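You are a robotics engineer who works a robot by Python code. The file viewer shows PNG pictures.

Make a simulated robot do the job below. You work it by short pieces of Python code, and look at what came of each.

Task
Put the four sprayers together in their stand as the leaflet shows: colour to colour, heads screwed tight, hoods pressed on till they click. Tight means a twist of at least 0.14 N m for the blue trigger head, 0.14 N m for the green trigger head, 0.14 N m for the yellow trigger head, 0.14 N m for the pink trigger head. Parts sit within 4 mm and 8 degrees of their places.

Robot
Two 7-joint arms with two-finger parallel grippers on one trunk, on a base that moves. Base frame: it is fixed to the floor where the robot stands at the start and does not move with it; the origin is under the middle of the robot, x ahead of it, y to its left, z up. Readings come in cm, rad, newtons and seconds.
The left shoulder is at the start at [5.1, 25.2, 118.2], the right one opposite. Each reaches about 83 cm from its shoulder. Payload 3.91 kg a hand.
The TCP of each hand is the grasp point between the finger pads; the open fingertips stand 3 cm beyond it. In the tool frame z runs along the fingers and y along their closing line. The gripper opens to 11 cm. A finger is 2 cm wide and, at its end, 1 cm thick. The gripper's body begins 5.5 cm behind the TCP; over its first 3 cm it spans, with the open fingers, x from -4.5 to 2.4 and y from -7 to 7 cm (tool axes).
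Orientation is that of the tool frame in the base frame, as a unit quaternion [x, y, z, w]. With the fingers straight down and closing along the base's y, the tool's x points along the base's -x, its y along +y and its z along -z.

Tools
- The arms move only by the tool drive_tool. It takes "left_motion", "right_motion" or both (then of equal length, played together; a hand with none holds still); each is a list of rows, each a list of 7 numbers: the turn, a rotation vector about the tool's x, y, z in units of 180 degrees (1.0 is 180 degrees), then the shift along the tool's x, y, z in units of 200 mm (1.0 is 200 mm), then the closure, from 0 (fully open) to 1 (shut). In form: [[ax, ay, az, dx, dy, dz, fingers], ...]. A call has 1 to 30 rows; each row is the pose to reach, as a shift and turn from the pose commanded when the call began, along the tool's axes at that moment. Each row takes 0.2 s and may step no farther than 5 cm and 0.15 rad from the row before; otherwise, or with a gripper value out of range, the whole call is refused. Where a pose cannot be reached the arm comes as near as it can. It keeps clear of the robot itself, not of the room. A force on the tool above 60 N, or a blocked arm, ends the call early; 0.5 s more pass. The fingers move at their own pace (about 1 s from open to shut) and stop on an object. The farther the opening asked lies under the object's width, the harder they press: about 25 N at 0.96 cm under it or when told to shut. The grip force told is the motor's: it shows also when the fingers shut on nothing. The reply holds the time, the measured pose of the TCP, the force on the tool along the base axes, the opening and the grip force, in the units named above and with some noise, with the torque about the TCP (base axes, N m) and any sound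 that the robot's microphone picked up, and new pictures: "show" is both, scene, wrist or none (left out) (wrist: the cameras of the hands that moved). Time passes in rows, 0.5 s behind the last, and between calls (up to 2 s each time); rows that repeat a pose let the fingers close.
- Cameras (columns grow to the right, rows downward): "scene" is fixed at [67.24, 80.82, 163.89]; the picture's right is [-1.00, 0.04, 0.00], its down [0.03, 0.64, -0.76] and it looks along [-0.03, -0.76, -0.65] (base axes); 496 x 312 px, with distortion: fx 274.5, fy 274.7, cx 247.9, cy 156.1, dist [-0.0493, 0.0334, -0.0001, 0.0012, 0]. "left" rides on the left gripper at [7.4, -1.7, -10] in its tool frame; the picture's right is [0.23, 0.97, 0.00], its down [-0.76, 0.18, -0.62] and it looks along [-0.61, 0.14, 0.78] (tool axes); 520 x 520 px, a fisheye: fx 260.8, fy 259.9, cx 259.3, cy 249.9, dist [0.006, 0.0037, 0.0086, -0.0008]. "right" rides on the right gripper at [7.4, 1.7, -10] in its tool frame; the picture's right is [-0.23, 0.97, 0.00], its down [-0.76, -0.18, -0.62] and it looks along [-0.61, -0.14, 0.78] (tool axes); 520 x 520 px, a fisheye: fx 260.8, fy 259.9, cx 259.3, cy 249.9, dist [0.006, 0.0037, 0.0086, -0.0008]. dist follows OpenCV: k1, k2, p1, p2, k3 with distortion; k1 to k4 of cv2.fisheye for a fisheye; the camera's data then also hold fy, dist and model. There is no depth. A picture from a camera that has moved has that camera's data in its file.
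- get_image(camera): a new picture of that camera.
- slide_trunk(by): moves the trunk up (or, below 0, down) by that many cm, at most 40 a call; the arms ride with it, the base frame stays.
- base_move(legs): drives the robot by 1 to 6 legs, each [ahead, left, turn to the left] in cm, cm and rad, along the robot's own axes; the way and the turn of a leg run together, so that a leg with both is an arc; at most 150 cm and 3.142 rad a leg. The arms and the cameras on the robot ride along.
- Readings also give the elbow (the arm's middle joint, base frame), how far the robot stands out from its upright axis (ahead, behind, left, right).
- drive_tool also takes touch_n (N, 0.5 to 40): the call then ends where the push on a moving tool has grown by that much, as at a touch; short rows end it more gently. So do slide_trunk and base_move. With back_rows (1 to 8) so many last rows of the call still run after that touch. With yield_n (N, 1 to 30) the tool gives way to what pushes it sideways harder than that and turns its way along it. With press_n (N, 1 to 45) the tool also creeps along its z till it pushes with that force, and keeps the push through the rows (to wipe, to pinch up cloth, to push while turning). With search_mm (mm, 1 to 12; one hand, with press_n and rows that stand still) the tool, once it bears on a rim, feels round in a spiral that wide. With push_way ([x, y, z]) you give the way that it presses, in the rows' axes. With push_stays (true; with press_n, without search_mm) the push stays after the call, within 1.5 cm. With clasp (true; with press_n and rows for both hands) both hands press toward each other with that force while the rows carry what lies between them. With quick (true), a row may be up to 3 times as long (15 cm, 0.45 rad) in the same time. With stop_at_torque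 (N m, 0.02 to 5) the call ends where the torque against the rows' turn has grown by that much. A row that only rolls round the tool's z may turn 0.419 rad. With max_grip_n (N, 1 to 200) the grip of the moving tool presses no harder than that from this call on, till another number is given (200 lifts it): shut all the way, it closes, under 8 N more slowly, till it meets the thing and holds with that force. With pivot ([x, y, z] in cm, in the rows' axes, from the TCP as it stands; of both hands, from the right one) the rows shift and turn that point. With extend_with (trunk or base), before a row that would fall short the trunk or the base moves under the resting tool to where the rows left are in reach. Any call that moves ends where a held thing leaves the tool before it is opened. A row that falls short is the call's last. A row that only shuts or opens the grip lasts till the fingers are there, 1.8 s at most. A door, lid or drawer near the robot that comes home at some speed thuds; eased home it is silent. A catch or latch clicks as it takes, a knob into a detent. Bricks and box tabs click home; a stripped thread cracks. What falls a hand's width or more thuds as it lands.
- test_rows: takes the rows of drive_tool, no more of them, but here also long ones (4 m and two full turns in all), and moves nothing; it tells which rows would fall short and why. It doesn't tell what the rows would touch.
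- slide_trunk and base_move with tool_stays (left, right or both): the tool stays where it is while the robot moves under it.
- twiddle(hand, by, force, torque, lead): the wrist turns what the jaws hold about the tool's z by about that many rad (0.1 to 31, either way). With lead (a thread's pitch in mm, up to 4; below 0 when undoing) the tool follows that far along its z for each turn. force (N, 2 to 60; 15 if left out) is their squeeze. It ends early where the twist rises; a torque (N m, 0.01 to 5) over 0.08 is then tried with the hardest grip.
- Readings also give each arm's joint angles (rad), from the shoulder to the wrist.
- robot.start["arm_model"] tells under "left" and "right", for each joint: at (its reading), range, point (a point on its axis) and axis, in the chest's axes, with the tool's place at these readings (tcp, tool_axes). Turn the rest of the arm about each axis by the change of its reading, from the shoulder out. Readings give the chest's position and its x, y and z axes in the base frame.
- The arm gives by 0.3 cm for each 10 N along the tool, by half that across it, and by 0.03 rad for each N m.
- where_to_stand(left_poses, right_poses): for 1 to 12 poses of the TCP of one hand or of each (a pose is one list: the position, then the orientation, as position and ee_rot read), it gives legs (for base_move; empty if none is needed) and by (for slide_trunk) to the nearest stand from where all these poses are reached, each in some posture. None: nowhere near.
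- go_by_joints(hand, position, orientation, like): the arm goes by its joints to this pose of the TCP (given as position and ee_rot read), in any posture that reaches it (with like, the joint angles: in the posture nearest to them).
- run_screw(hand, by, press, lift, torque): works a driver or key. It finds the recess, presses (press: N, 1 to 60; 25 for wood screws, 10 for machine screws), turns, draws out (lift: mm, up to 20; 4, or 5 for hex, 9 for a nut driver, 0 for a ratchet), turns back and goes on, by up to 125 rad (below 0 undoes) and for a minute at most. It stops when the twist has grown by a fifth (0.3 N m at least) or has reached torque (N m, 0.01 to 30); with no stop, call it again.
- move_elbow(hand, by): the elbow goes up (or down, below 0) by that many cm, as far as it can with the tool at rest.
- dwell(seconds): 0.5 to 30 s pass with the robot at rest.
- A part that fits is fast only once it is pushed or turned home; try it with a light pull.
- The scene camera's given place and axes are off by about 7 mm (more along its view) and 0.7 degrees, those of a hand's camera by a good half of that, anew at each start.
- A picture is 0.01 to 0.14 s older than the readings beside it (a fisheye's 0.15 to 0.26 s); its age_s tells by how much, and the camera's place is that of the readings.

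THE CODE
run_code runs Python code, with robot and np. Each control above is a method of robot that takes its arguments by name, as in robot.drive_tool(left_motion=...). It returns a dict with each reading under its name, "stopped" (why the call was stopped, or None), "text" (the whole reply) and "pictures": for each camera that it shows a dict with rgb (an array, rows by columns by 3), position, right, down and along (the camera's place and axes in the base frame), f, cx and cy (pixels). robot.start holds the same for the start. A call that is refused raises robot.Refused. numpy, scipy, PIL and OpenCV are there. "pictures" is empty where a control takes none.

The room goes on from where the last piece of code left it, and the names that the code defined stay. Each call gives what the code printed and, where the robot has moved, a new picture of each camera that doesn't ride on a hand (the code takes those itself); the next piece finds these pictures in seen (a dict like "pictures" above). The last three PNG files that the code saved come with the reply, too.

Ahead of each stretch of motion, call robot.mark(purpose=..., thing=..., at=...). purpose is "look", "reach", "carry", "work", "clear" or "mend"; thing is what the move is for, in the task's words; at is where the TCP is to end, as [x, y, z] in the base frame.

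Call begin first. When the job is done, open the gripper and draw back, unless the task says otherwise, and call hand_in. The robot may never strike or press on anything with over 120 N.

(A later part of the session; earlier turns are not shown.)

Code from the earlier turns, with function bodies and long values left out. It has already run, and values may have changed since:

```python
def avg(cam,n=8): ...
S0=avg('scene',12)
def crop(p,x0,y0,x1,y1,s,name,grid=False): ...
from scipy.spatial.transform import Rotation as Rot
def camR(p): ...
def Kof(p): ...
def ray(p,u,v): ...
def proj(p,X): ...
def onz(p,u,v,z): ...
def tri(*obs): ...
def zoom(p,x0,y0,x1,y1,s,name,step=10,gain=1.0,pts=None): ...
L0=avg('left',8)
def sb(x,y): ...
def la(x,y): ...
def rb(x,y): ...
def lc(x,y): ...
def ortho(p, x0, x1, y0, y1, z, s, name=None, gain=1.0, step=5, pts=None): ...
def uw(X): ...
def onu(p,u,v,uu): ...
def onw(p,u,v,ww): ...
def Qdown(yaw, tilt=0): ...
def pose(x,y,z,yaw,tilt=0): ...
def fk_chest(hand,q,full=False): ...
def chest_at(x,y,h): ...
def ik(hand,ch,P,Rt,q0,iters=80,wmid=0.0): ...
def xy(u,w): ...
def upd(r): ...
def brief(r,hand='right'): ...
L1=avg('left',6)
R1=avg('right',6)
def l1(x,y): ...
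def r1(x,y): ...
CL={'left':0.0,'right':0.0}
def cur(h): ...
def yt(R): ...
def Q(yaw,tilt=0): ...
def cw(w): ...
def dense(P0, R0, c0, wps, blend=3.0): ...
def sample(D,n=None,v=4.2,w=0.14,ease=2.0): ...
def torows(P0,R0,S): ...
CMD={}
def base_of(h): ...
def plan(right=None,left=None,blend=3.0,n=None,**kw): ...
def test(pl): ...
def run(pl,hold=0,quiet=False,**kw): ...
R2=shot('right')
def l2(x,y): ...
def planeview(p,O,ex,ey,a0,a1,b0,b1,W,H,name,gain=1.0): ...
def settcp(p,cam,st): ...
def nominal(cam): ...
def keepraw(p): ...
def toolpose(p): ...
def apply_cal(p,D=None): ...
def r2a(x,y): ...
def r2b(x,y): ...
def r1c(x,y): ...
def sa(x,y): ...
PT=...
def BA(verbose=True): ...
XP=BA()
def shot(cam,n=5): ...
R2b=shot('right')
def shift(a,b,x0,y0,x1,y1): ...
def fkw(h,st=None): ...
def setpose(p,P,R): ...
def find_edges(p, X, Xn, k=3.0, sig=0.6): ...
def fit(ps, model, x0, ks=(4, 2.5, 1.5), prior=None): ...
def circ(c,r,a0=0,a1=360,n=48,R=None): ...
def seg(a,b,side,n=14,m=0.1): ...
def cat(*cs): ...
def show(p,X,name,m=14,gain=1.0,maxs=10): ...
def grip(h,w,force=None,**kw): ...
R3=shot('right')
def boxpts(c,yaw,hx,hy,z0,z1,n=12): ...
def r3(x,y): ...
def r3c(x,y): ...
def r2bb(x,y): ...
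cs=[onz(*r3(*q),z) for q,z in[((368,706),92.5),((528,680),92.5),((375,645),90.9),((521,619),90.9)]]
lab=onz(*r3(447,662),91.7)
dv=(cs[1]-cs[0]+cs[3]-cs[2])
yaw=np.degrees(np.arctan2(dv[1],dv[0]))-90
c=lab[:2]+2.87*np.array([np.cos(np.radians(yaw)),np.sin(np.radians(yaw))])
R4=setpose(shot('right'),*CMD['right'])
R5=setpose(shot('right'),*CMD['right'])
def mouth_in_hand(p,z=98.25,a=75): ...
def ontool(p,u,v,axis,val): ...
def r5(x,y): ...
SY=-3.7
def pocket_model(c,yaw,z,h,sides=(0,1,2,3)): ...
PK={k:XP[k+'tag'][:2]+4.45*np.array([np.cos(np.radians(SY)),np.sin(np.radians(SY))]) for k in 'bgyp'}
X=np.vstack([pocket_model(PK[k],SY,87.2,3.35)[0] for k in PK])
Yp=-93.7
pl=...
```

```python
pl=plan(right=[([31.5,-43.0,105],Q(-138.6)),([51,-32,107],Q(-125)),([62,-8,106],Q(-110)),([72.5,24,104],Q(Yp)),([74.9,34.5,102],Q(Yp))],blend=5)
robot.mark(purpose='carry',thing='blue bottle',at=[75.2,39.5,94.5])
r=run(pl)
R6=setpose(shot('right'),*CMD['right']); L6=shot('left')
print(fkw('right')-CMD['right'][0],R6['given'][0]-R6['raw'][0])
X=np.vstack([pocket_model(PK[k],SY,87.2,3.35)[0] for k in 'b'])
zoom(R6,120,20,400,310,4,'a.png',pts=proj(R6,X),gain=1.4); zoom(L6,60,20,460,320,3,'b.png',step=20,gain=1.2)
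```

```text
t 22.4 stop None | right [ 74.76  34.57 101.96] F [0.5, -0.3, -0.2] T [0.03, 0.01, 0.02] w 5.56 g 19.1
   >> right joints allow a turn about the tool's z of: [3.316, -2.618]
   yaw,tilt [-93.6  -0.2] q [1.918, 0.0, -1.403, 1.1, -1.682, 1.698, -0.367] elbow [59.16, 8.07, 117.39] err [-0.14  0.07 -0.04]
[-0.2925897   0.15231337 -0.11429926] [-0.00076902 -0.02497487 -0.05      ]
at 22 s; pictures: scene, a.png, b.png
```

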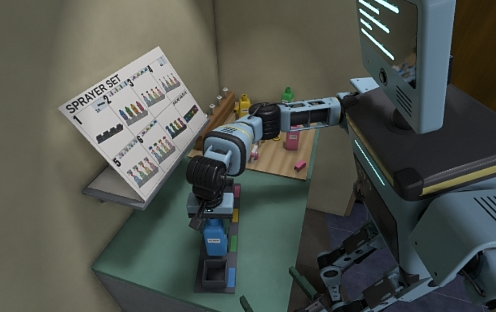

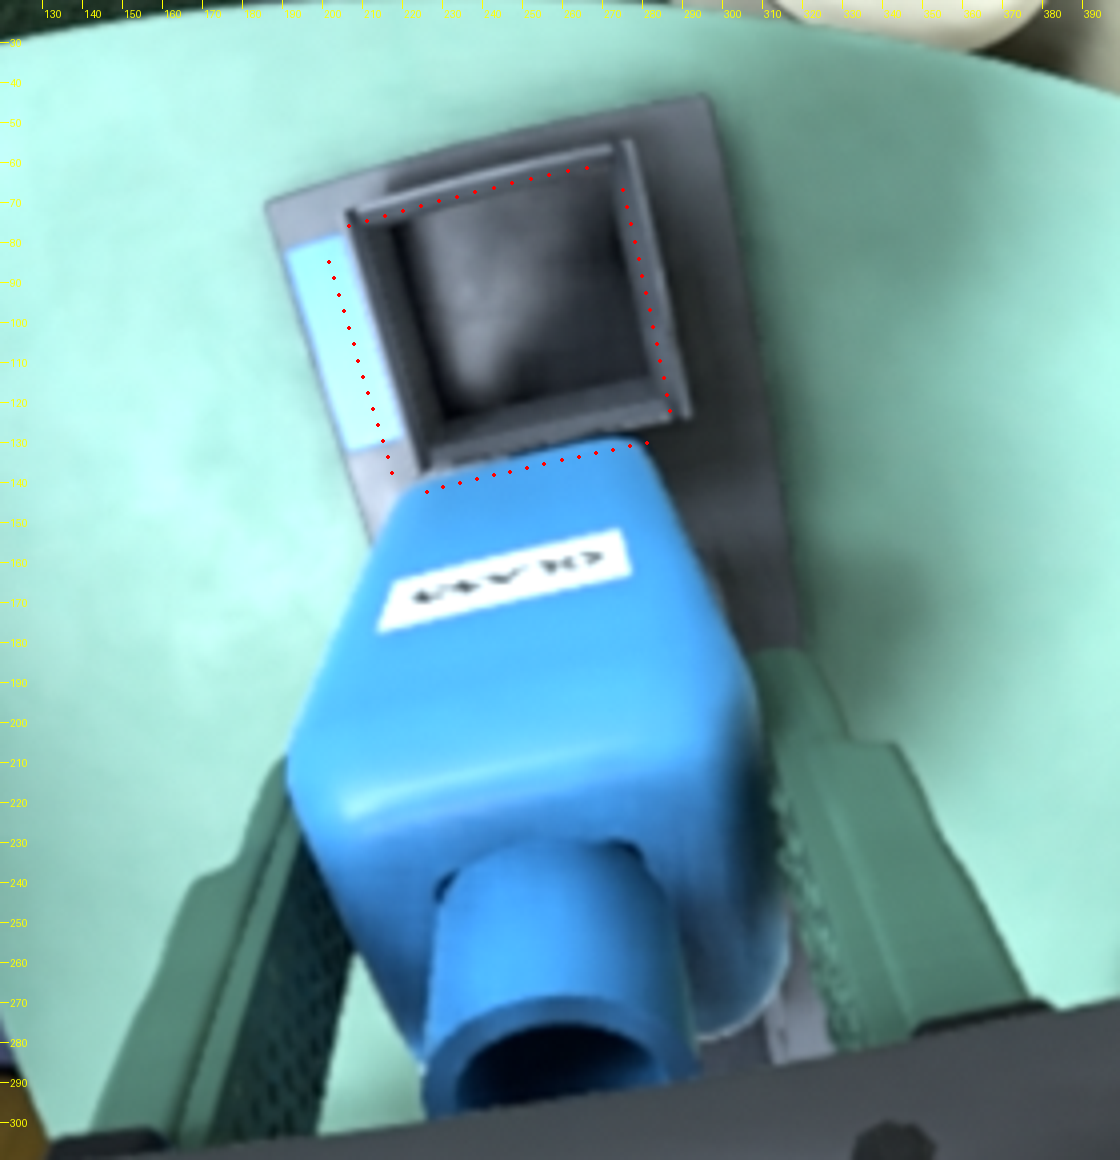

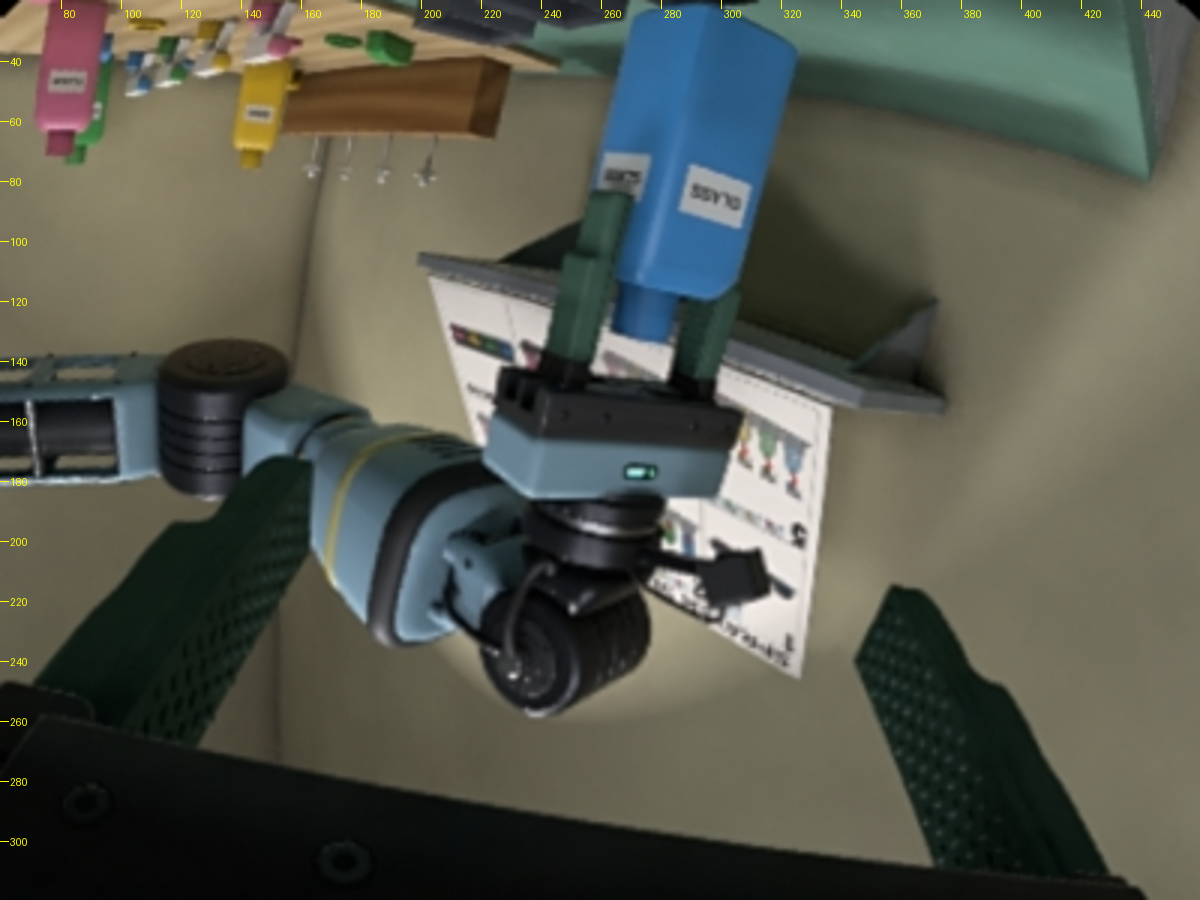

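```python
def r6(x,y): return (R6,120+x/4-.5,20+y/4-.5)
def r4(x,y): return (R4,100+x/3-.5,40+y/3-.5)
def l6(x,y): return (L6,60+x/3-.5,20+y/3-.5)
ortho(R6,68,84,32,47,87.2,60,'a.png',gain=1.6,step=1)
zoom(L1,225,150,310,240,11,'b.png',gain=1.8)
zoom(L6,100,0,300,100,7,'c.png',gain=1.5)
```

```text
at 22 s; pictures: a.png, b.png, c.png
```

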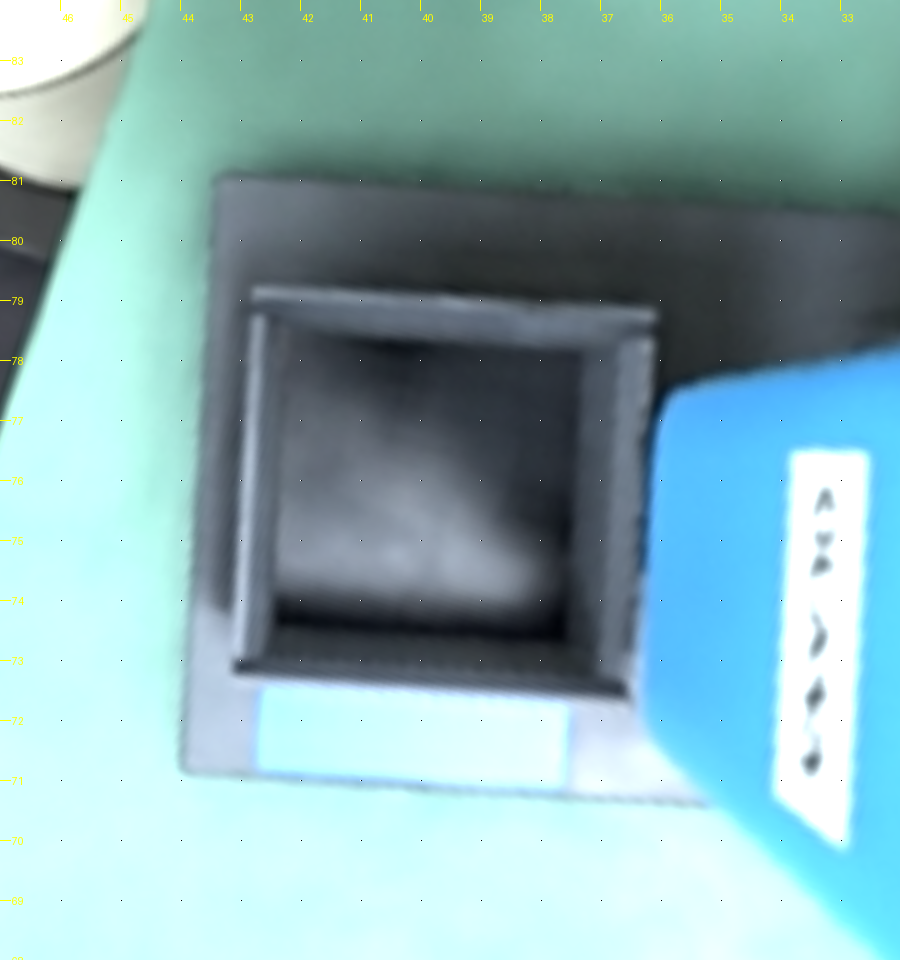

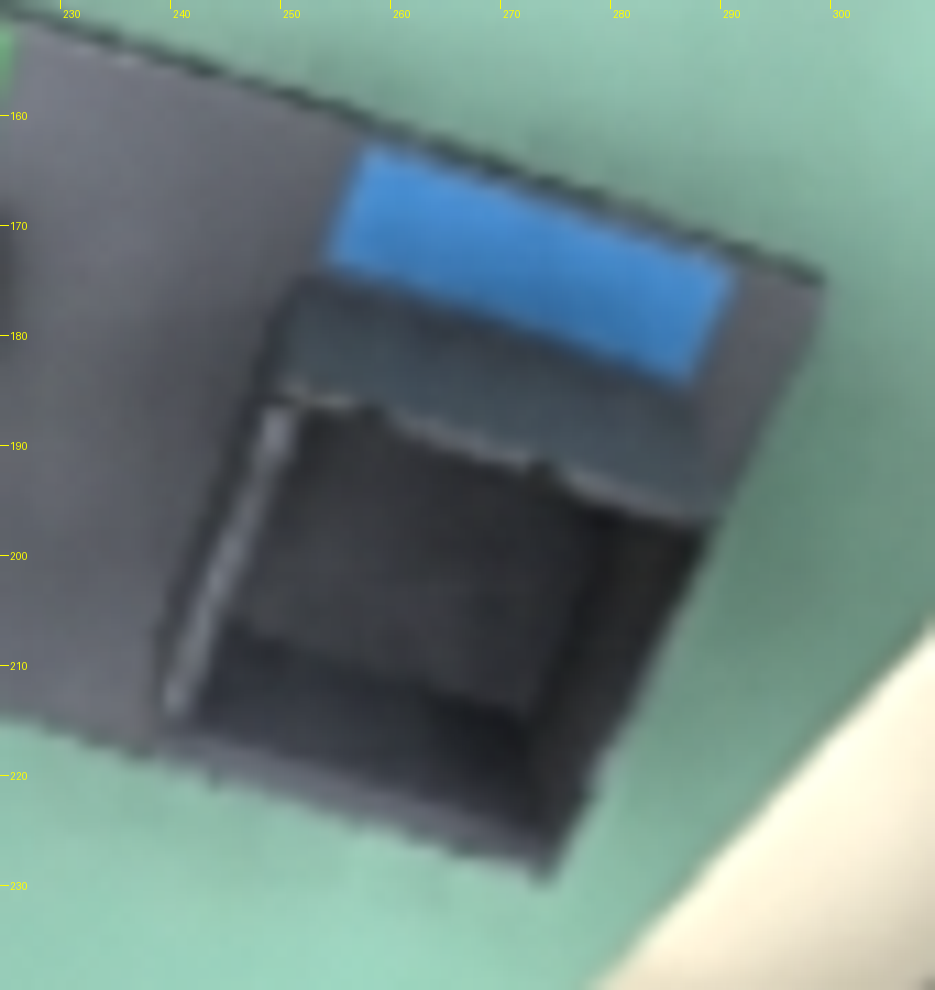

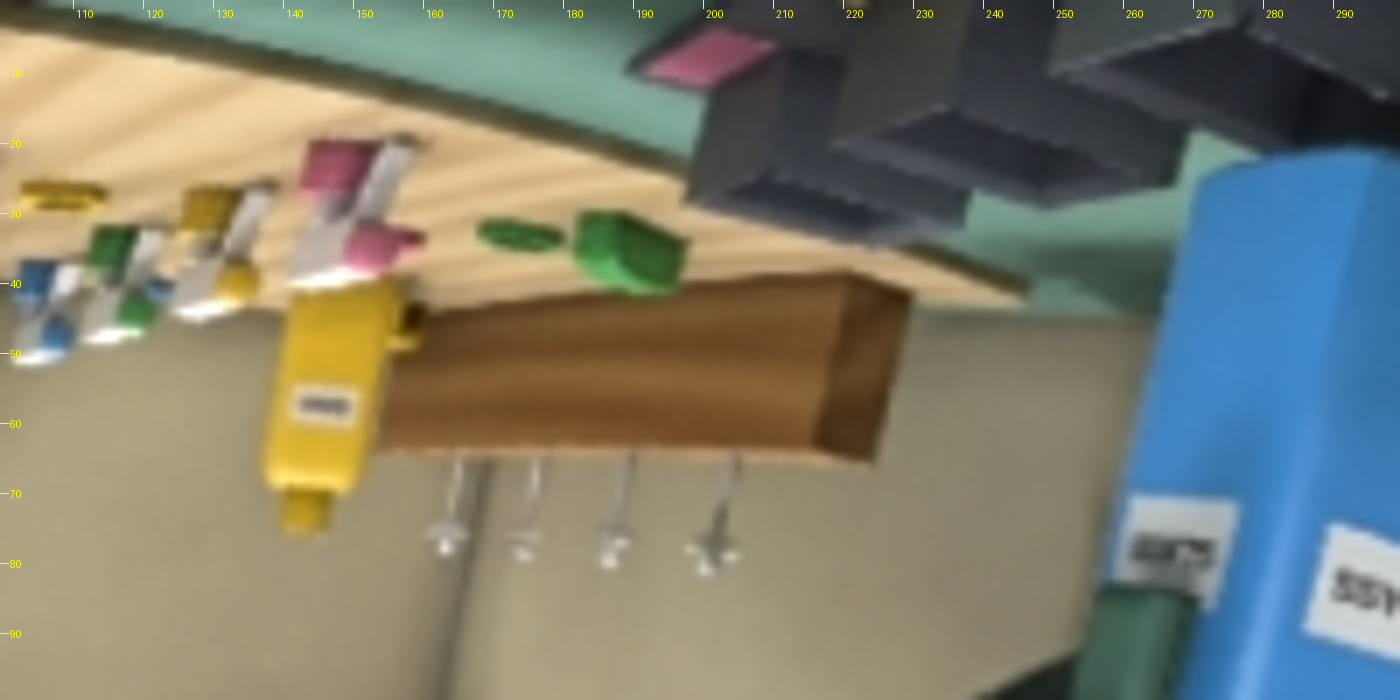

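```python
Yp=-93.6
def tcp_for(obj,R,loc): return np.array(obj,float)-R.apply(loc)
T=tcp_for([75.7,39.58,0],Q(Yp),[-.38,0,0])
r=run(plan(right=[([T[0],T[1],101.5],Q(Yp)),([T[0],T[1],99.8],Q(Yp))],blend=1,v=2.5),quiet=True)
r=run(plan(right=[([T[0],T[1],93.8],Q(Yp))],v=0.6,ease=1),touch_n=6)
R7=shot('right'); L7=shot('left')
zoom(R7,120,60,400,310,4,'a.png',gain=1.4); zoom(L7,200,0,400,150,5,'b.png',step=20,gain=1.4)
```

```text
t 27.0 stop stopped in row 12 (right hand): the force on the tool changed by as much as was asked; the commanded pose now lies on the row's line, as far along as the tool got | right [75.68 39.96 94.68] F [-0.3, 0.1, -0.7] T [-0.06, -0.01, -0.05] w 5.56 g 19.7
   >> right joints allow a turn about the tool's z of: [3.491, -2.443]
   >> stopped in row 12 (right hand): the force on the tool changed by as much as was asked; the commanded pose now lies on the row's line, as far along as the tool got
   yaw,tilt [-93.6  -0.2] q [1.833, -0.223, -1.478, 0.754, -1.744, 1.562, -0.483] elbow [57.18, 15.31, 114.4] err [-0.04  0.    0.88]
at 27 s; pictures: scene, a.png, b.png
```

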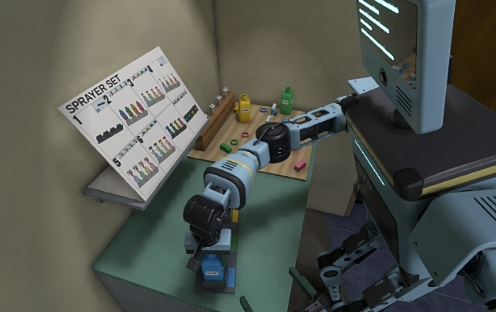

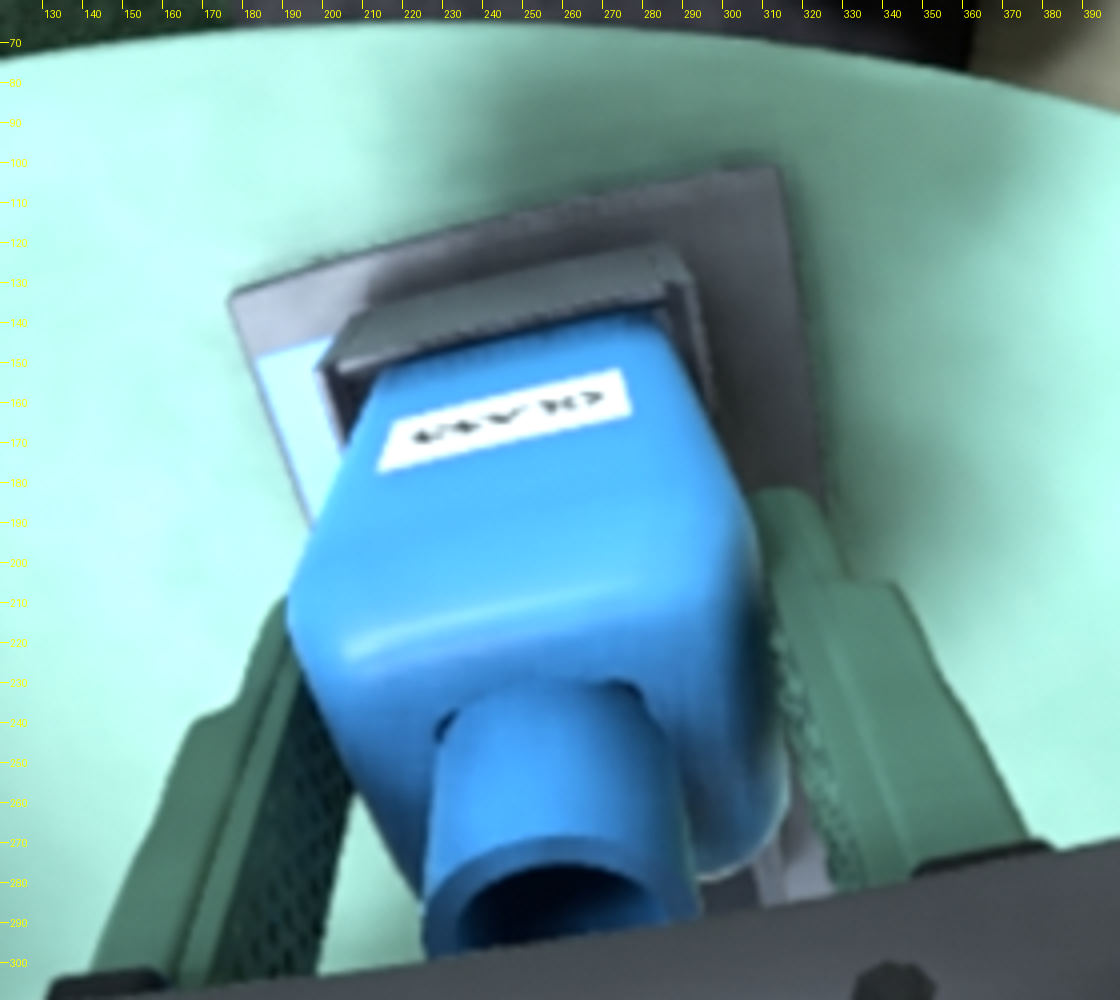

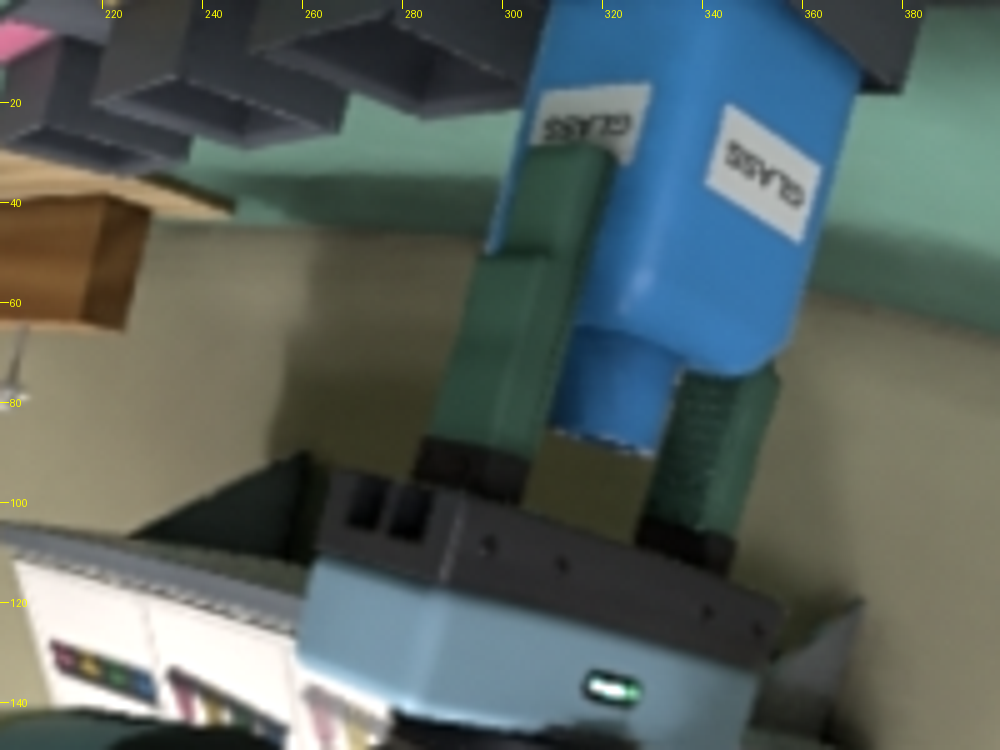

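```python
print(fkw('right'),toolpose(R7)[0],cur('right')[0])
CMD['right']=(np.array([T[0],T[1],94.68]),Q(Yp)); setpose(R7,*CMD['right'])
def r7(x,y): return (R7,120+x/4-.5,60+y/4-.5)
print('plate corner',tri(r6(265,203),r7(227,296)),tri(r6(707,94),r7(779,166)),'tag corner',tri(r6(286,253),r7(256,357)))
print('rim corner',tri(r6(347,211),r7(318,368)))
print('board pts', tri(r2bb(990,510),r3(1160,238),r4(1183,72)))
PT['btag']+= [(R6,*proj(R6,[71.65,40.17,87.2])[0])]
PT['plateA']=[r6(265,203),r7(227,296),(L1,225+827/11-.5,150+284/11-.5),sa(493,1148)]
PT['plateB']=[r6(707,94),r7(779,166),sa(126,1143)]
PT['glabel']=[r2bb(738,800),r3(1005,538),sb(946,243),r4(1050,261)]
PT['bring']+=[r3(1160,238)]
def l6c(x,y): return (L6,100+x/7-.5,y/7-.5)
PT['ptag']+=[l6c(712,57)]; PT['ylabel']+=[l6c(326,405)]; PT['pnoz']+=[l6c(373,248)]; PT['bc3']+=[l6c(1028,302)]; PT['gring']+=[l6c(520,239)]; PT['lfA']+=[l6(801,679)];PT['lfB']+=[l6(832,407)]
PT['bmouth']=[rb(290,449),r2bb(211,901)]
for k in PT: PT[k]=[(R2b,u-.15,v+.6) if p is R2 else (p,u,v) for p,u,v in PT[k]]
XP=BA()
```

```text
[75.66299631 40.03114698 94.62737762] [75.77323021 40.05733092 94.7031558 ] [75.68 39.96 94.68]
plate corner (array([70.18, 44.41, 83.39]), [0.06, 0.06]) (array([81.64, 43.73, 83.27]), [0.08, 0.08]) tag corner (array([70.2 , 42.91, 83.26]), [0.06, 0.06])
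rim corner (array([72.77, 43.13, 87.58]), [0.12, 0.12])
board pts (array([ 52.77, -55.96,  83.51]), [0.4, 0.19, 0.56])
scene [ 0.01 -0.38  1.42] [ 0.17 -0.08  0.14] sd [0.28 0.27 0.21] [0.13 0.14 0.15]
left [-0.13  0.22  0.44] [ 0.2   0.18 -0.17] sd [0.04 0.06 0.1 ] [0.12 0.09 0.06]
right [0.02 0.12 0.27] [ 0.13  0.67 -0.  ] sd [0.03 0.07 0.1 ] [0.08 0.07 0.07]
finger [0.97 5.61 3.04]
pmouth [ 42.71 -21.66  98.16] [0.3 0.4 0.6 0.3 0.7]
bmouth [ 36.49 -40.08  98.08] [0.3 0.1]
ymouth [ 63.77 -45.51  98.2 ] [0.3 0.2]
pring [ 63.93 -32.06  83.9 ] [0.2 0.1 0.1 0.1]
yring [ 49.06 -28.74  83.84] [0.1 1.4 0.3 0.2 0.6]
gring [ 69.4  -26.21  83.82] [0.3 0.1 0.3]
bring [ 52.78 -55.33  83.99] [0.3 0.3 0.3]
bc1 [40.2   0.12 83.33] [0.2 0.5 0.3 0.4]
bc2 [ 22.6  -50.63  82.97] [1.  0.5]
bc3 [ 90.96 -17.49  83.  ] [0.5 0.4 1.6 2.2 0.9]
ynoz [ 57.22 -23.21  88.3 ] [0.4 0.3 0.2 0.2]
gnoz [ 52.93 -35.4   88.37] [0.2 0.1 0.1 0.1]
pnoz [ 61.56 -11.16  88.03] [0.1 0.5 0.5 0.7]
bnoz [ 48.87 -47.82  87.9 ] [0.2 0.1]
ptag [68.63  5.01 82.75] [0.1 0.3 0.2 0.3 0. ]
ytag [69.34 16.58 82.73] [0.3 0.4 0.4 0.1]
gtag [70.07 28.16 82.7 ] [0.3 0.6 0.4]
btag [70.71 39.89 82.43] [0.4 1.  0.7]
plabel [ 43.05 -18.69  91.36] [0.  0.2 0.4]
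ylabel [ 63.5  -42.62  91.37] [0.1 0.2 0.1 0.3 0.4]
gback [ 51.74 -41.34  88.91] [0.1 0.3 0.2]
tcorner [57.15 54.46 82.4 ] [0.6 0.3 0.6]
lfA [106.59  25.61 133.44] [0.4 0.  0.8]
lfB [ 92.53  30.36 107.43] [0.2 0.4 0.2]
plateA [69.85 44.38 82.28] [2.3 0.6 0.6 0.4]
plateB [81.7  43.78 82.96] [1.3 0.7 0.7]
glabel [ 41.95 -50.56  91.15] [1.4 0.9 0.3 0.7]
right [[0.0, 0.2], [0.0, 0.7], [0.2, -0.1], [-0.2, -0.3]]
left [[0.4, 0.2], [0.0, 0.3], [-0.4, -0.2], [-0.3, -0.0]]
at 27 s; pictures: none, as the robot has not moved
```

```python
OFF={}
_run=run
def run(pl,hold=0,quiet=False,**kw):
    start={h:base_of(h) for h in pl}; f0={h:fkw(h) for h in pl}
    r=_run(pl,hold=hold,quiet=quiet,**kw)
    for h,S in pl.items():
        if r['stopped'] and 'press_n' not in kw and 'yield_n' not in kw:
            # the command lies on the path, as far along as the tool got
            est=0.5*(start[h][0]+fkw(h)-f0[h])+0.5*cur(h)[0]; Rm=cur(h)[1]
            Ps=np.vstack([start[h][0],S[0]]); Rs=Rot.from_quat(np.vstack([start[h][1].as_quat(),S[1].as_quat()])); best=None
            for i in range(len(Ps)-1):
                t=np.linspace(0,1,41); PP=Ps[i]+np.outer(t,Ps[i+1]-Ps[i]); RR=Rs[i]*Rot.from_rotvec(np.outer(t,(Rs[i].inv()*Rs[i+1]).as_rotvec()))
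                e=np.linalg.norm(PP-est,axis=1)**2+(20*(RR.inv()*Rm).magnitude())**2; j=int(e.argmin())
                if best is None or e[j]<best[0]: best=(e[j],PP[j],RR[j])
            CMD[h]=(best[1],best[2])
            if not quiet: print('   cmd now',CMD[h][0].round(2),np.round(yt(CMD[h][1]),1))
    return r
def opened(wps,w,h='right',**kw):
    # first row only opens the fingers, then the path
    c=cw(w); old=CL[h]; CL[h]=c; pl=plan(**{h:wps},**kw); CL[h]=old; P,R=base_of(h); S=pl[h]
    pl[h]=(np.vstack([P,S[0]]),Rot.from_quat(np.vstack([R.as_quat(),S[1].as_quat()])),np.r_[c,S[2]]); return pl
def Rs(n=4): return setpose(shot('right',n),*base_of('right'))
def dirv(a): return np.array([np.cos(np.radians(a)),np.sin(np.radians(a)),0])
# green bottle from its label in two pictures
for p,q in((R3,[(924,541),(1042,485),(1086,530),(962,592)]),(R4,[(964,273),(1082,221),(1138,243),(1016,300)])):
    apply_cal(p); cs=[onz(p,100+a/3-.5,40+b/3-.5,z) for (a,b),z in zip(q,(90.3,90.3,92.3,92.3))]; dv=cs[1]-cs[0]+cs[2]-cs[3]; yg=np.degrees(np.arctan2(dv[1],dv[0]))-90
    print(np.mean(cs,0).round(2),round(yg,1),(np.mean(cs,0)+2.82*dirv(yg)).round(2))
G=np.array([40.5,-52.8,94.7]); Rg=Q(-121,18); zt=Rg.apply([0,0,1])
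P0=CMD['right'][0]
pl=opened([(P0+[0,0,9],Q(Yp)),([66,0,107],Q(-105,6)),([50,-36,107],Q(-118,16),cw(9)),(G-10.5*zt,Rg),(G,Rg,cw(8.2))],8,blend=4); test(pl);
```

```text
[ 42.04 -50.39  91.3 ] -120.6 [ 40.61 -52.82  91.3 ]
[ 41.93 -50.42  91.3 ] -119.7 [ 40.54 -52.87  91.3 ]
31 rows: every row is in reach
at 27 s; pictures: scene
```

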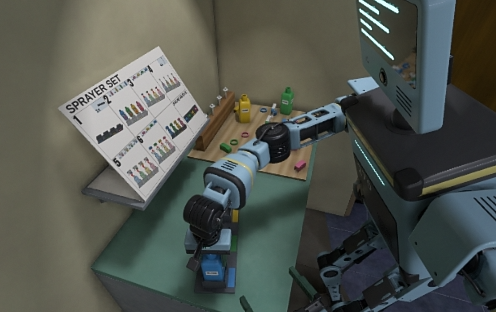

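```python
G=np.array([40.55,-52.85,94.7]); Rg=Q(-120.3,18); zt=Rg.apply([0,0,1])
pl=opened([(P0+[0,0,9],Q(Yp)),([66,0,107],Q(-105,6)),([49,-38,107],Q(-118,16),cw(9)),(G-9*zt,Rg)],8,blend=4)
robot.mark(purpose='reach',thing='green bottle',at=list(G))
r=run(pl)
R8=Rs()
def mouth(p,g,z=98.1,name='a.png',ks=(6,3,1.5)):
    m=lambda x,i: circ([x[0],x[1],z],0.99)
    x,e=fit(p,m,g[:2],ks=ks); print('mouth',x.round(2),round(e,2))
    if name: show(p,m(x,0)[0],name,m=70,gain=1.3)
    return x
x=mouth(R8,G)
zoom(R8,0,0,520,340,2.5,'b.png',step=20)
```

```text
t 33.5 stop None | right [ 42.06 -50.21 103.13] F [0.5, -0.7, 0.0] T [-0.02, -0.02, 0.01] w 8.97 g 0.1
   >> right joints allow a turn about the tool's z of: [4.538, -1.396]
   yaw,tilt [-120.4   17.9] q [1.819, 1.944, -1.419, 1.436, -1.84, 1.627, -1.506] elbow [18.58, -29.35, 119.94] err [ 0.11  0.24 -0.13]
mouth [ 40.44 -53.18] 0.17
at 34 s; pictures: scene, a.png, b.png
```

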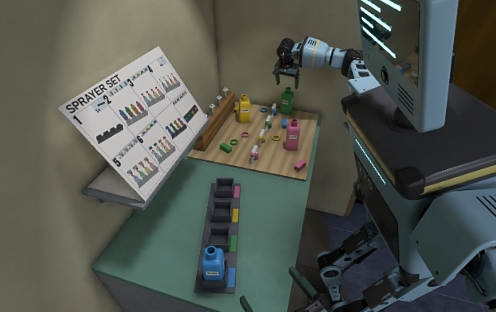

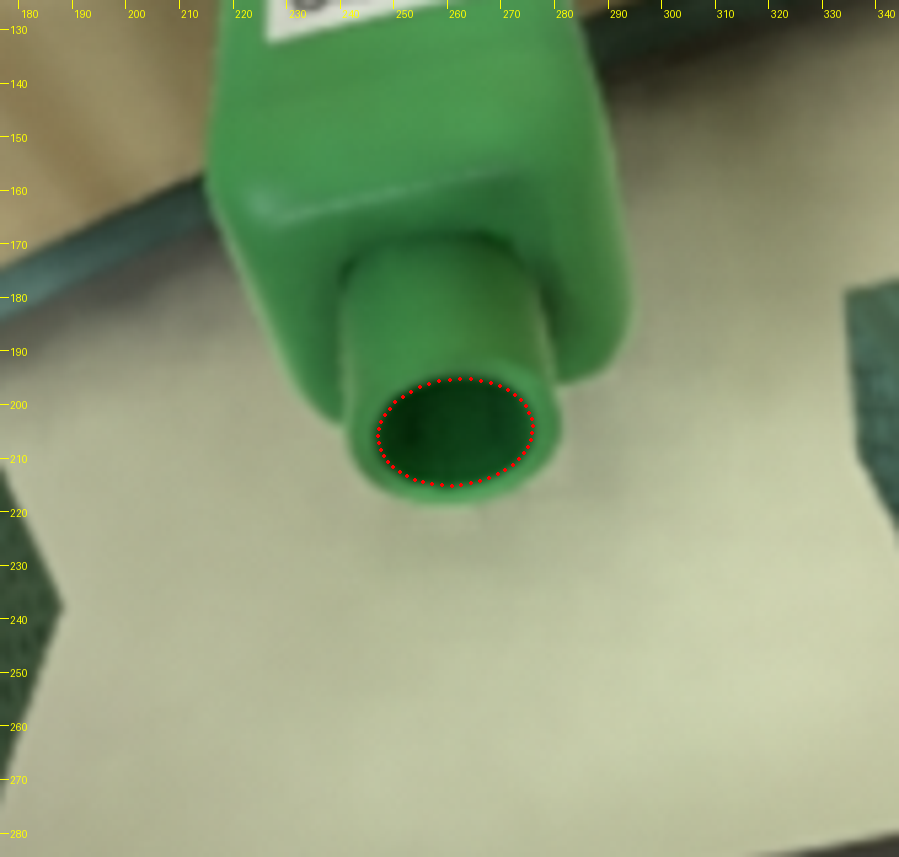

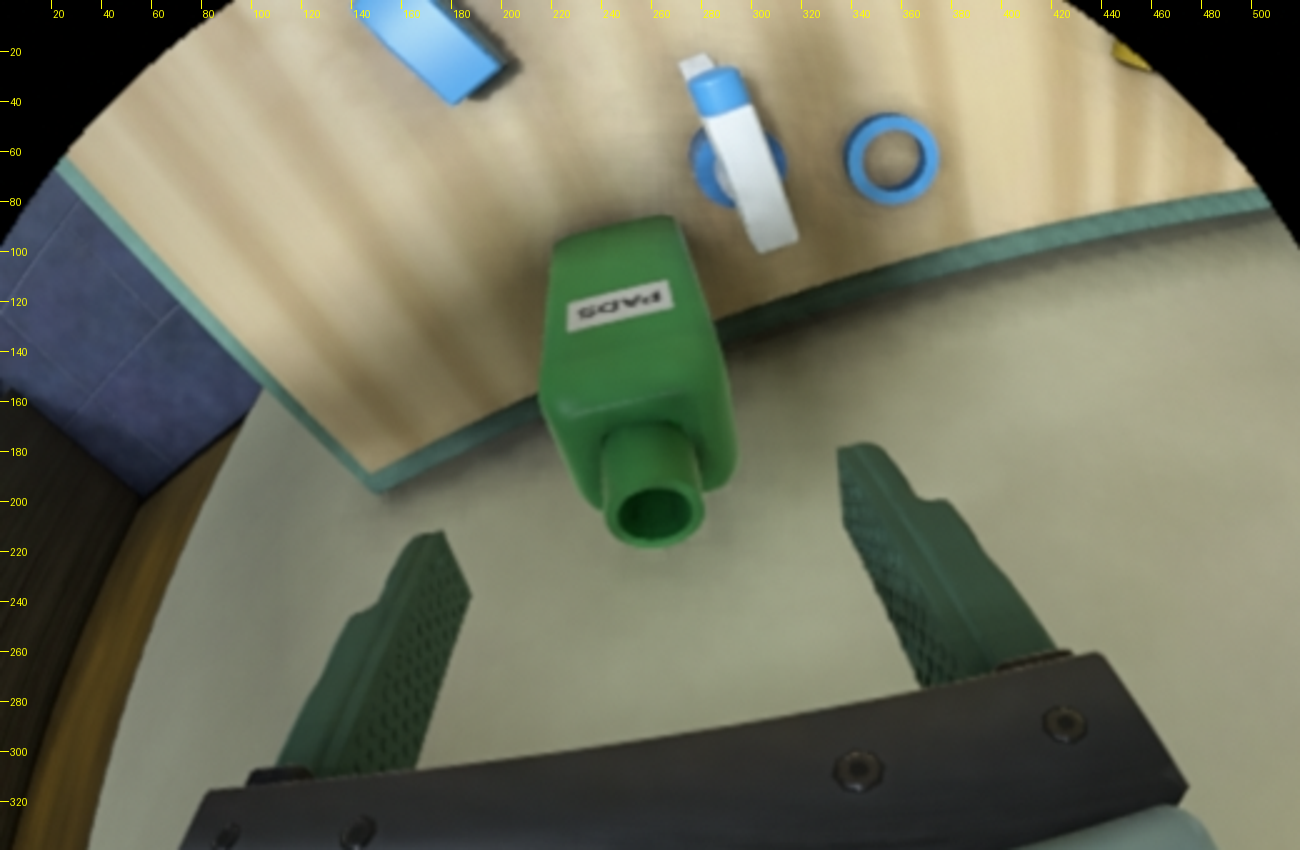

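```python
def label_model(c,yaw,zc=91.3,hw=1.68,hh=1.02):
    # label on the face that looks along yaw
    n=dirv(yaw); t=dirv(yaw+90); m=np.array([c[0],c[1],zc])+2.82*n; z=np.array([0,0,1.])
    return cat(seg(m-hw*t+hh*z,m+hw*t+hh*z,z),seg(m-hw*t-hh*z,m+hw*t-hh*z,-z),seg(m-hw*t-hh*z,m-hw*t+hh*z,-t,8),seg(m+hw*t-hh*z,m+hw*t+hh*z,t,8))
def label_fit(p,c,yaw,zc=91.3,name='a.png'):
    m=lambda x,i: label_model(x[:2],x[2],zc,x[3],x[4])
    x,e=fit(p,m,[c[0],c[1],yaw,1.68,1.02],ks=(5,3,1.5),prior=lambda x:[(x[3]-1.68)*20,(x[4]-1.02)*20]); print('label',x.round(2),round(e,2))
    if name: show(p,m(x,0)[0],name,m=70,gain=1.3)
    return x,e
print(label_fit(R8,G,59.7,name=None))
r=run(plan(right=[(G,Rg,cw(7.8))],v=1.8))
R9=Rs(); x,e=label_fit(R9,G,59.7)
if e<0.3 and np.linalg.norm(x[:2]-G[:2])<0.6:
    r=grip('right',None,force=20); R10=Rs(); xg,e=label_fit(R10,G,59.7)
```

```text
label [ 40.52 -53.06  60.03   1.7    1.03] 0.12
(array([ 40.51871902, -53.05962113,  60.03242792,   1.6982592 ,
         1.02971448]), 0.11916004043497988)
t 35.8 stop None | right [ 40.48 -52.78  94.51] F [-0.2, -0.1, 0.1] T [-0.03, -0.03, -0.03] w 7.78 g 0.0
   >> right joints allow a turn about the tool's z of: [4.538, -1.396]
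   yaw,tilt [-120.4   18. ] q [1.778, 1.922, -1.644, 1.332, -1.77, 1.349, -1.524] elbow [19.24, -29.49, 119.19] err [-0.07  0.07 -0.19]
label [ 40.63 -52.98  60.47   1.72   1.02] 0.1
t 36.8 stop None | right [ 40.48 -52.78  94.53] F [-0.6, 0.1, 0.2] T [0.0, 0.01, 0.01] w 5.54 g 19.3
   >> right joints allow a turn about the tool's z of: [4.538, -1.396]
label [ 40.53 -52.94  59.83   1.7    1.03] 0.09
at 37 s; pictures: scene, a.png
```

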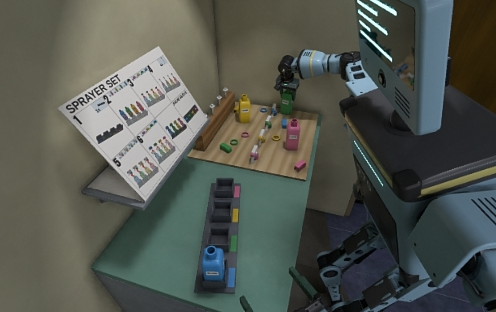

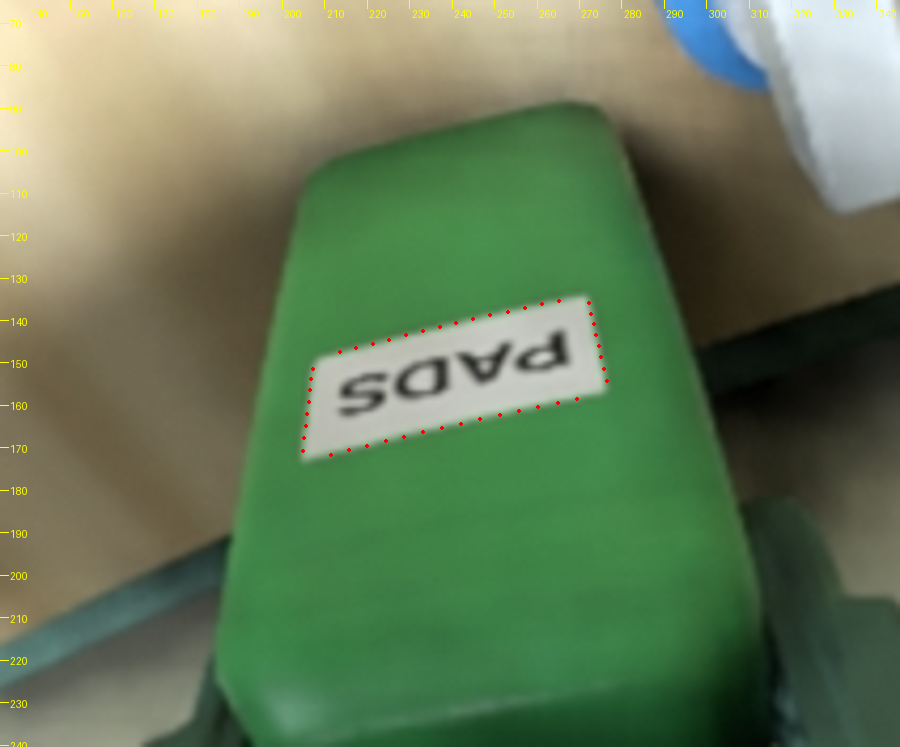

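```python
locg=Rg.inv().apply(np.r_[xg[:2],G[2]]-G)*0.5; print(locg)
PK={k:np.array([75.7,39.58,0])-i*11.6*dirv(86.4) for i,k in enumerate('bgyp')}; print(PK)
Rp=Q(Yp,18)
pl=plan(right=[(G+[0,0.3,11],Rg),([52,-32,107],Q(-114,18)),([63,-8,106],Q(-105,18)),([73,15,104],Rp),([74.7,23.8,102],Rp)],blend=4); test(pl)
robot.mark(purpose='carry',thing='green bottle',at=[75,28,94.4])
r=run(pl)
R11=Rs()
ortho(R11,67,83,18,34,87.2,55,'a.png',gain=1.6,step=1,pts=pocket_model(PK['g'],-3.6,87.2,3.3)[0])
```

```text
[-0.04163037  0.01596531  0.01352653]
{'b': array([75.7 , 39.58,  0.  ]), 'g': array([74.97162997, 28.00288995,  0.        ]), 'y': array([74.24325995, 16.4257799 ,  0.        ]), 'p': array([73.51488992,  4.84866985,  0.        ])}
25 rows: every row is in reach
t 42.2 stop None | right [ 74.68  23.84 102.07] F [-0.6, 0.1, -0.5] T [-0.02, 0.02, -0.01] w 5.55 g 19.2
   >> right joints allow a turn about the tool's z of: [3.316, -2.618]
   yaw,tilt [-93.5  17.8] q [2.105, 0.143, -1.754, 1.241, -1.492, 1.758, -0.389] elbow [59.44, 2.98, 122.64] err [-0.02  0.04  0.07]
at 42 s; pictures: scene, a.png
```

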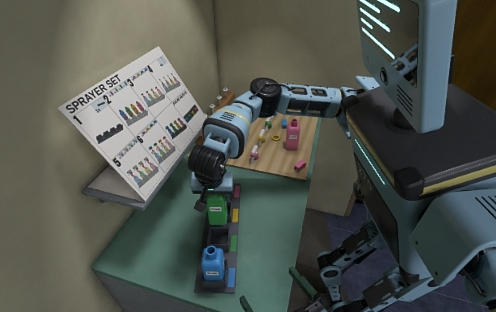

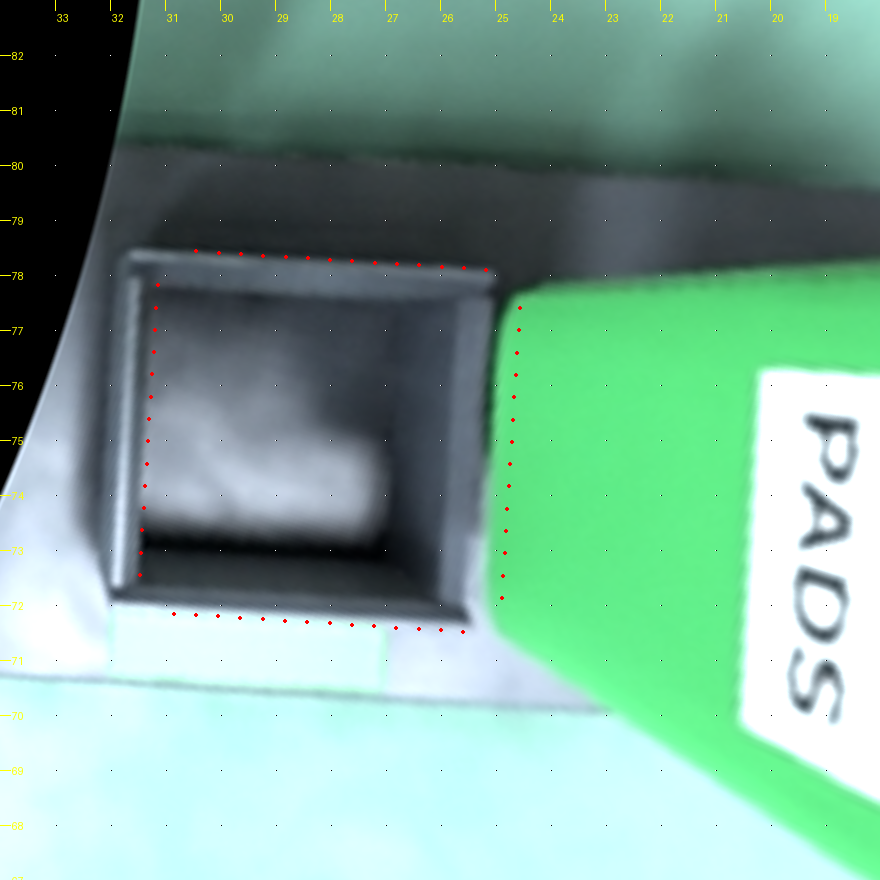

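```python
S11=shot('scene',8); L11=shot('left')
print('stand shift scene',shift(S0,S11,188,255,240,298),shift(S0,S11,225,228,242,292),'left',shift(L6,L11,185,0,240,36))
print(label_fit(R11,[74.7,23.8],86.4,zc=98.6,name='b.png'))
print(fkw('right')-CMD['right'][0],R11['given'][0]-R11['raw'][0])
for z in(86.6,87.2,87.8):
    cs=[onz(R11,*proj(R11,[b,a,87.2])[0],z) for a,b in[(31.72,78.48),(25.02,78.1),(25.45,71.65),(32.05,72.08)]]
    print(z,np.mean(cs,0).round(2))
apply_cal(R6)
print('blue',np.mean([onz(*r6(*q),87.2) for q in[(347,211),(633,141),(692,416),(420,474)]],0))
zoom(S11,185,225,250,300,12,'a.png',gain=1.6)
```

```text
stand shift scene [-3.4  21.35] [-0.02 -0.16] left [-0.08  0.33]
label [74.73 23.72 86.67  1.71  1.03] 0.08
(array([74.73101967, 23.71984837, 86.67372175,  1.70874804,  1.03112446]), 0.08449154883226562)
[ 0.05893529  0.08163223 -0.02389151] [ 0.07039879  0.01619998 -0.02929025]
86.6 [75.03 28.43 86.6 ]
87.2 [75.08 28.56 87.2 ]
87.8 [75.13 28.69 87.8 ]
blue [75.86252009 39.66040676 87.2       ]
at 42 s; pictures: b.png, a.png
```

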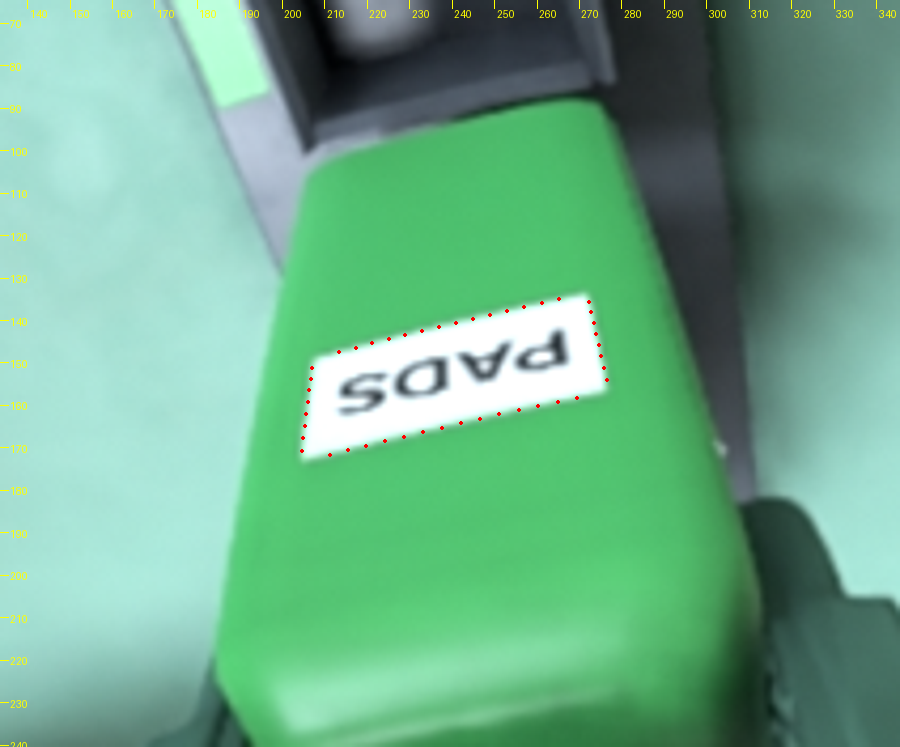

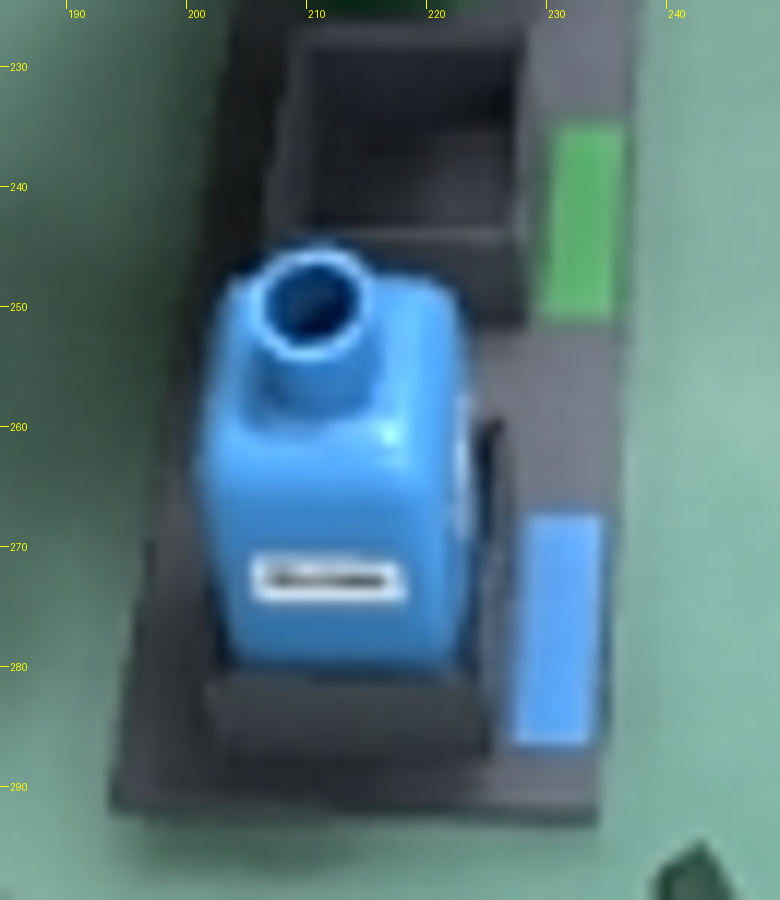

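```python
T=np.array([75.0,28.5,0])
r=run(plan(right=[([T[0],T[1],101.3],Rp),([T[0],T[1],99.6],Rp)],blend=1,v=2.5),quiet=True)
r=run(plan(right=[([T[0],T[1],93.6],Rp)],v=0.6,ease=1),touch_n=6)
R12=Rs(); L12=shot('left')
print(label_fit(R12,T,86.4,zc=CMD['right'][0][2]-3.4,name=None))
zoom(R12,120,40,400,310,4,'a.png',gain=1.4)
```

```text
t 45.2 stop stopped in row 5 (right hand): the force on the tool changed by as much as was asked; the commanded pose now lies on the row's line, as far along as the tool got | right [74.97 28.58 97.98] F [-0.4, 0.1, 0.3] T [0.02, 0.05, 0.0] w 5.55 g 18.5
   >> right joints allow a turn about the tool's z of: [3.316, -2.443]
   >> stopped in row 5 (right hand): the force on the tool changed by as much as was asked; the commanded pose now lies on the row's line, as far along as the tool got
   yaw,tilt [-93.5  17.8] q [2.026, -0.014, -1.775, 1.065, -1.525, 1.716, -0.401] elbow [59.08, 8.26, 119.75] err [-0.03  0.08  4.38]
   cmd now [75.  28.5 98. ] [-93.6  18. ]
label [75.03 28.42 86.59  1.71  1.03] 0.07
(array([75.02690654, 28.41783419, 86.5877568 ,  1.70974255,  1.03218488]), 0.07233207706657582)
at 45 s; pictures: scene, a.png
```

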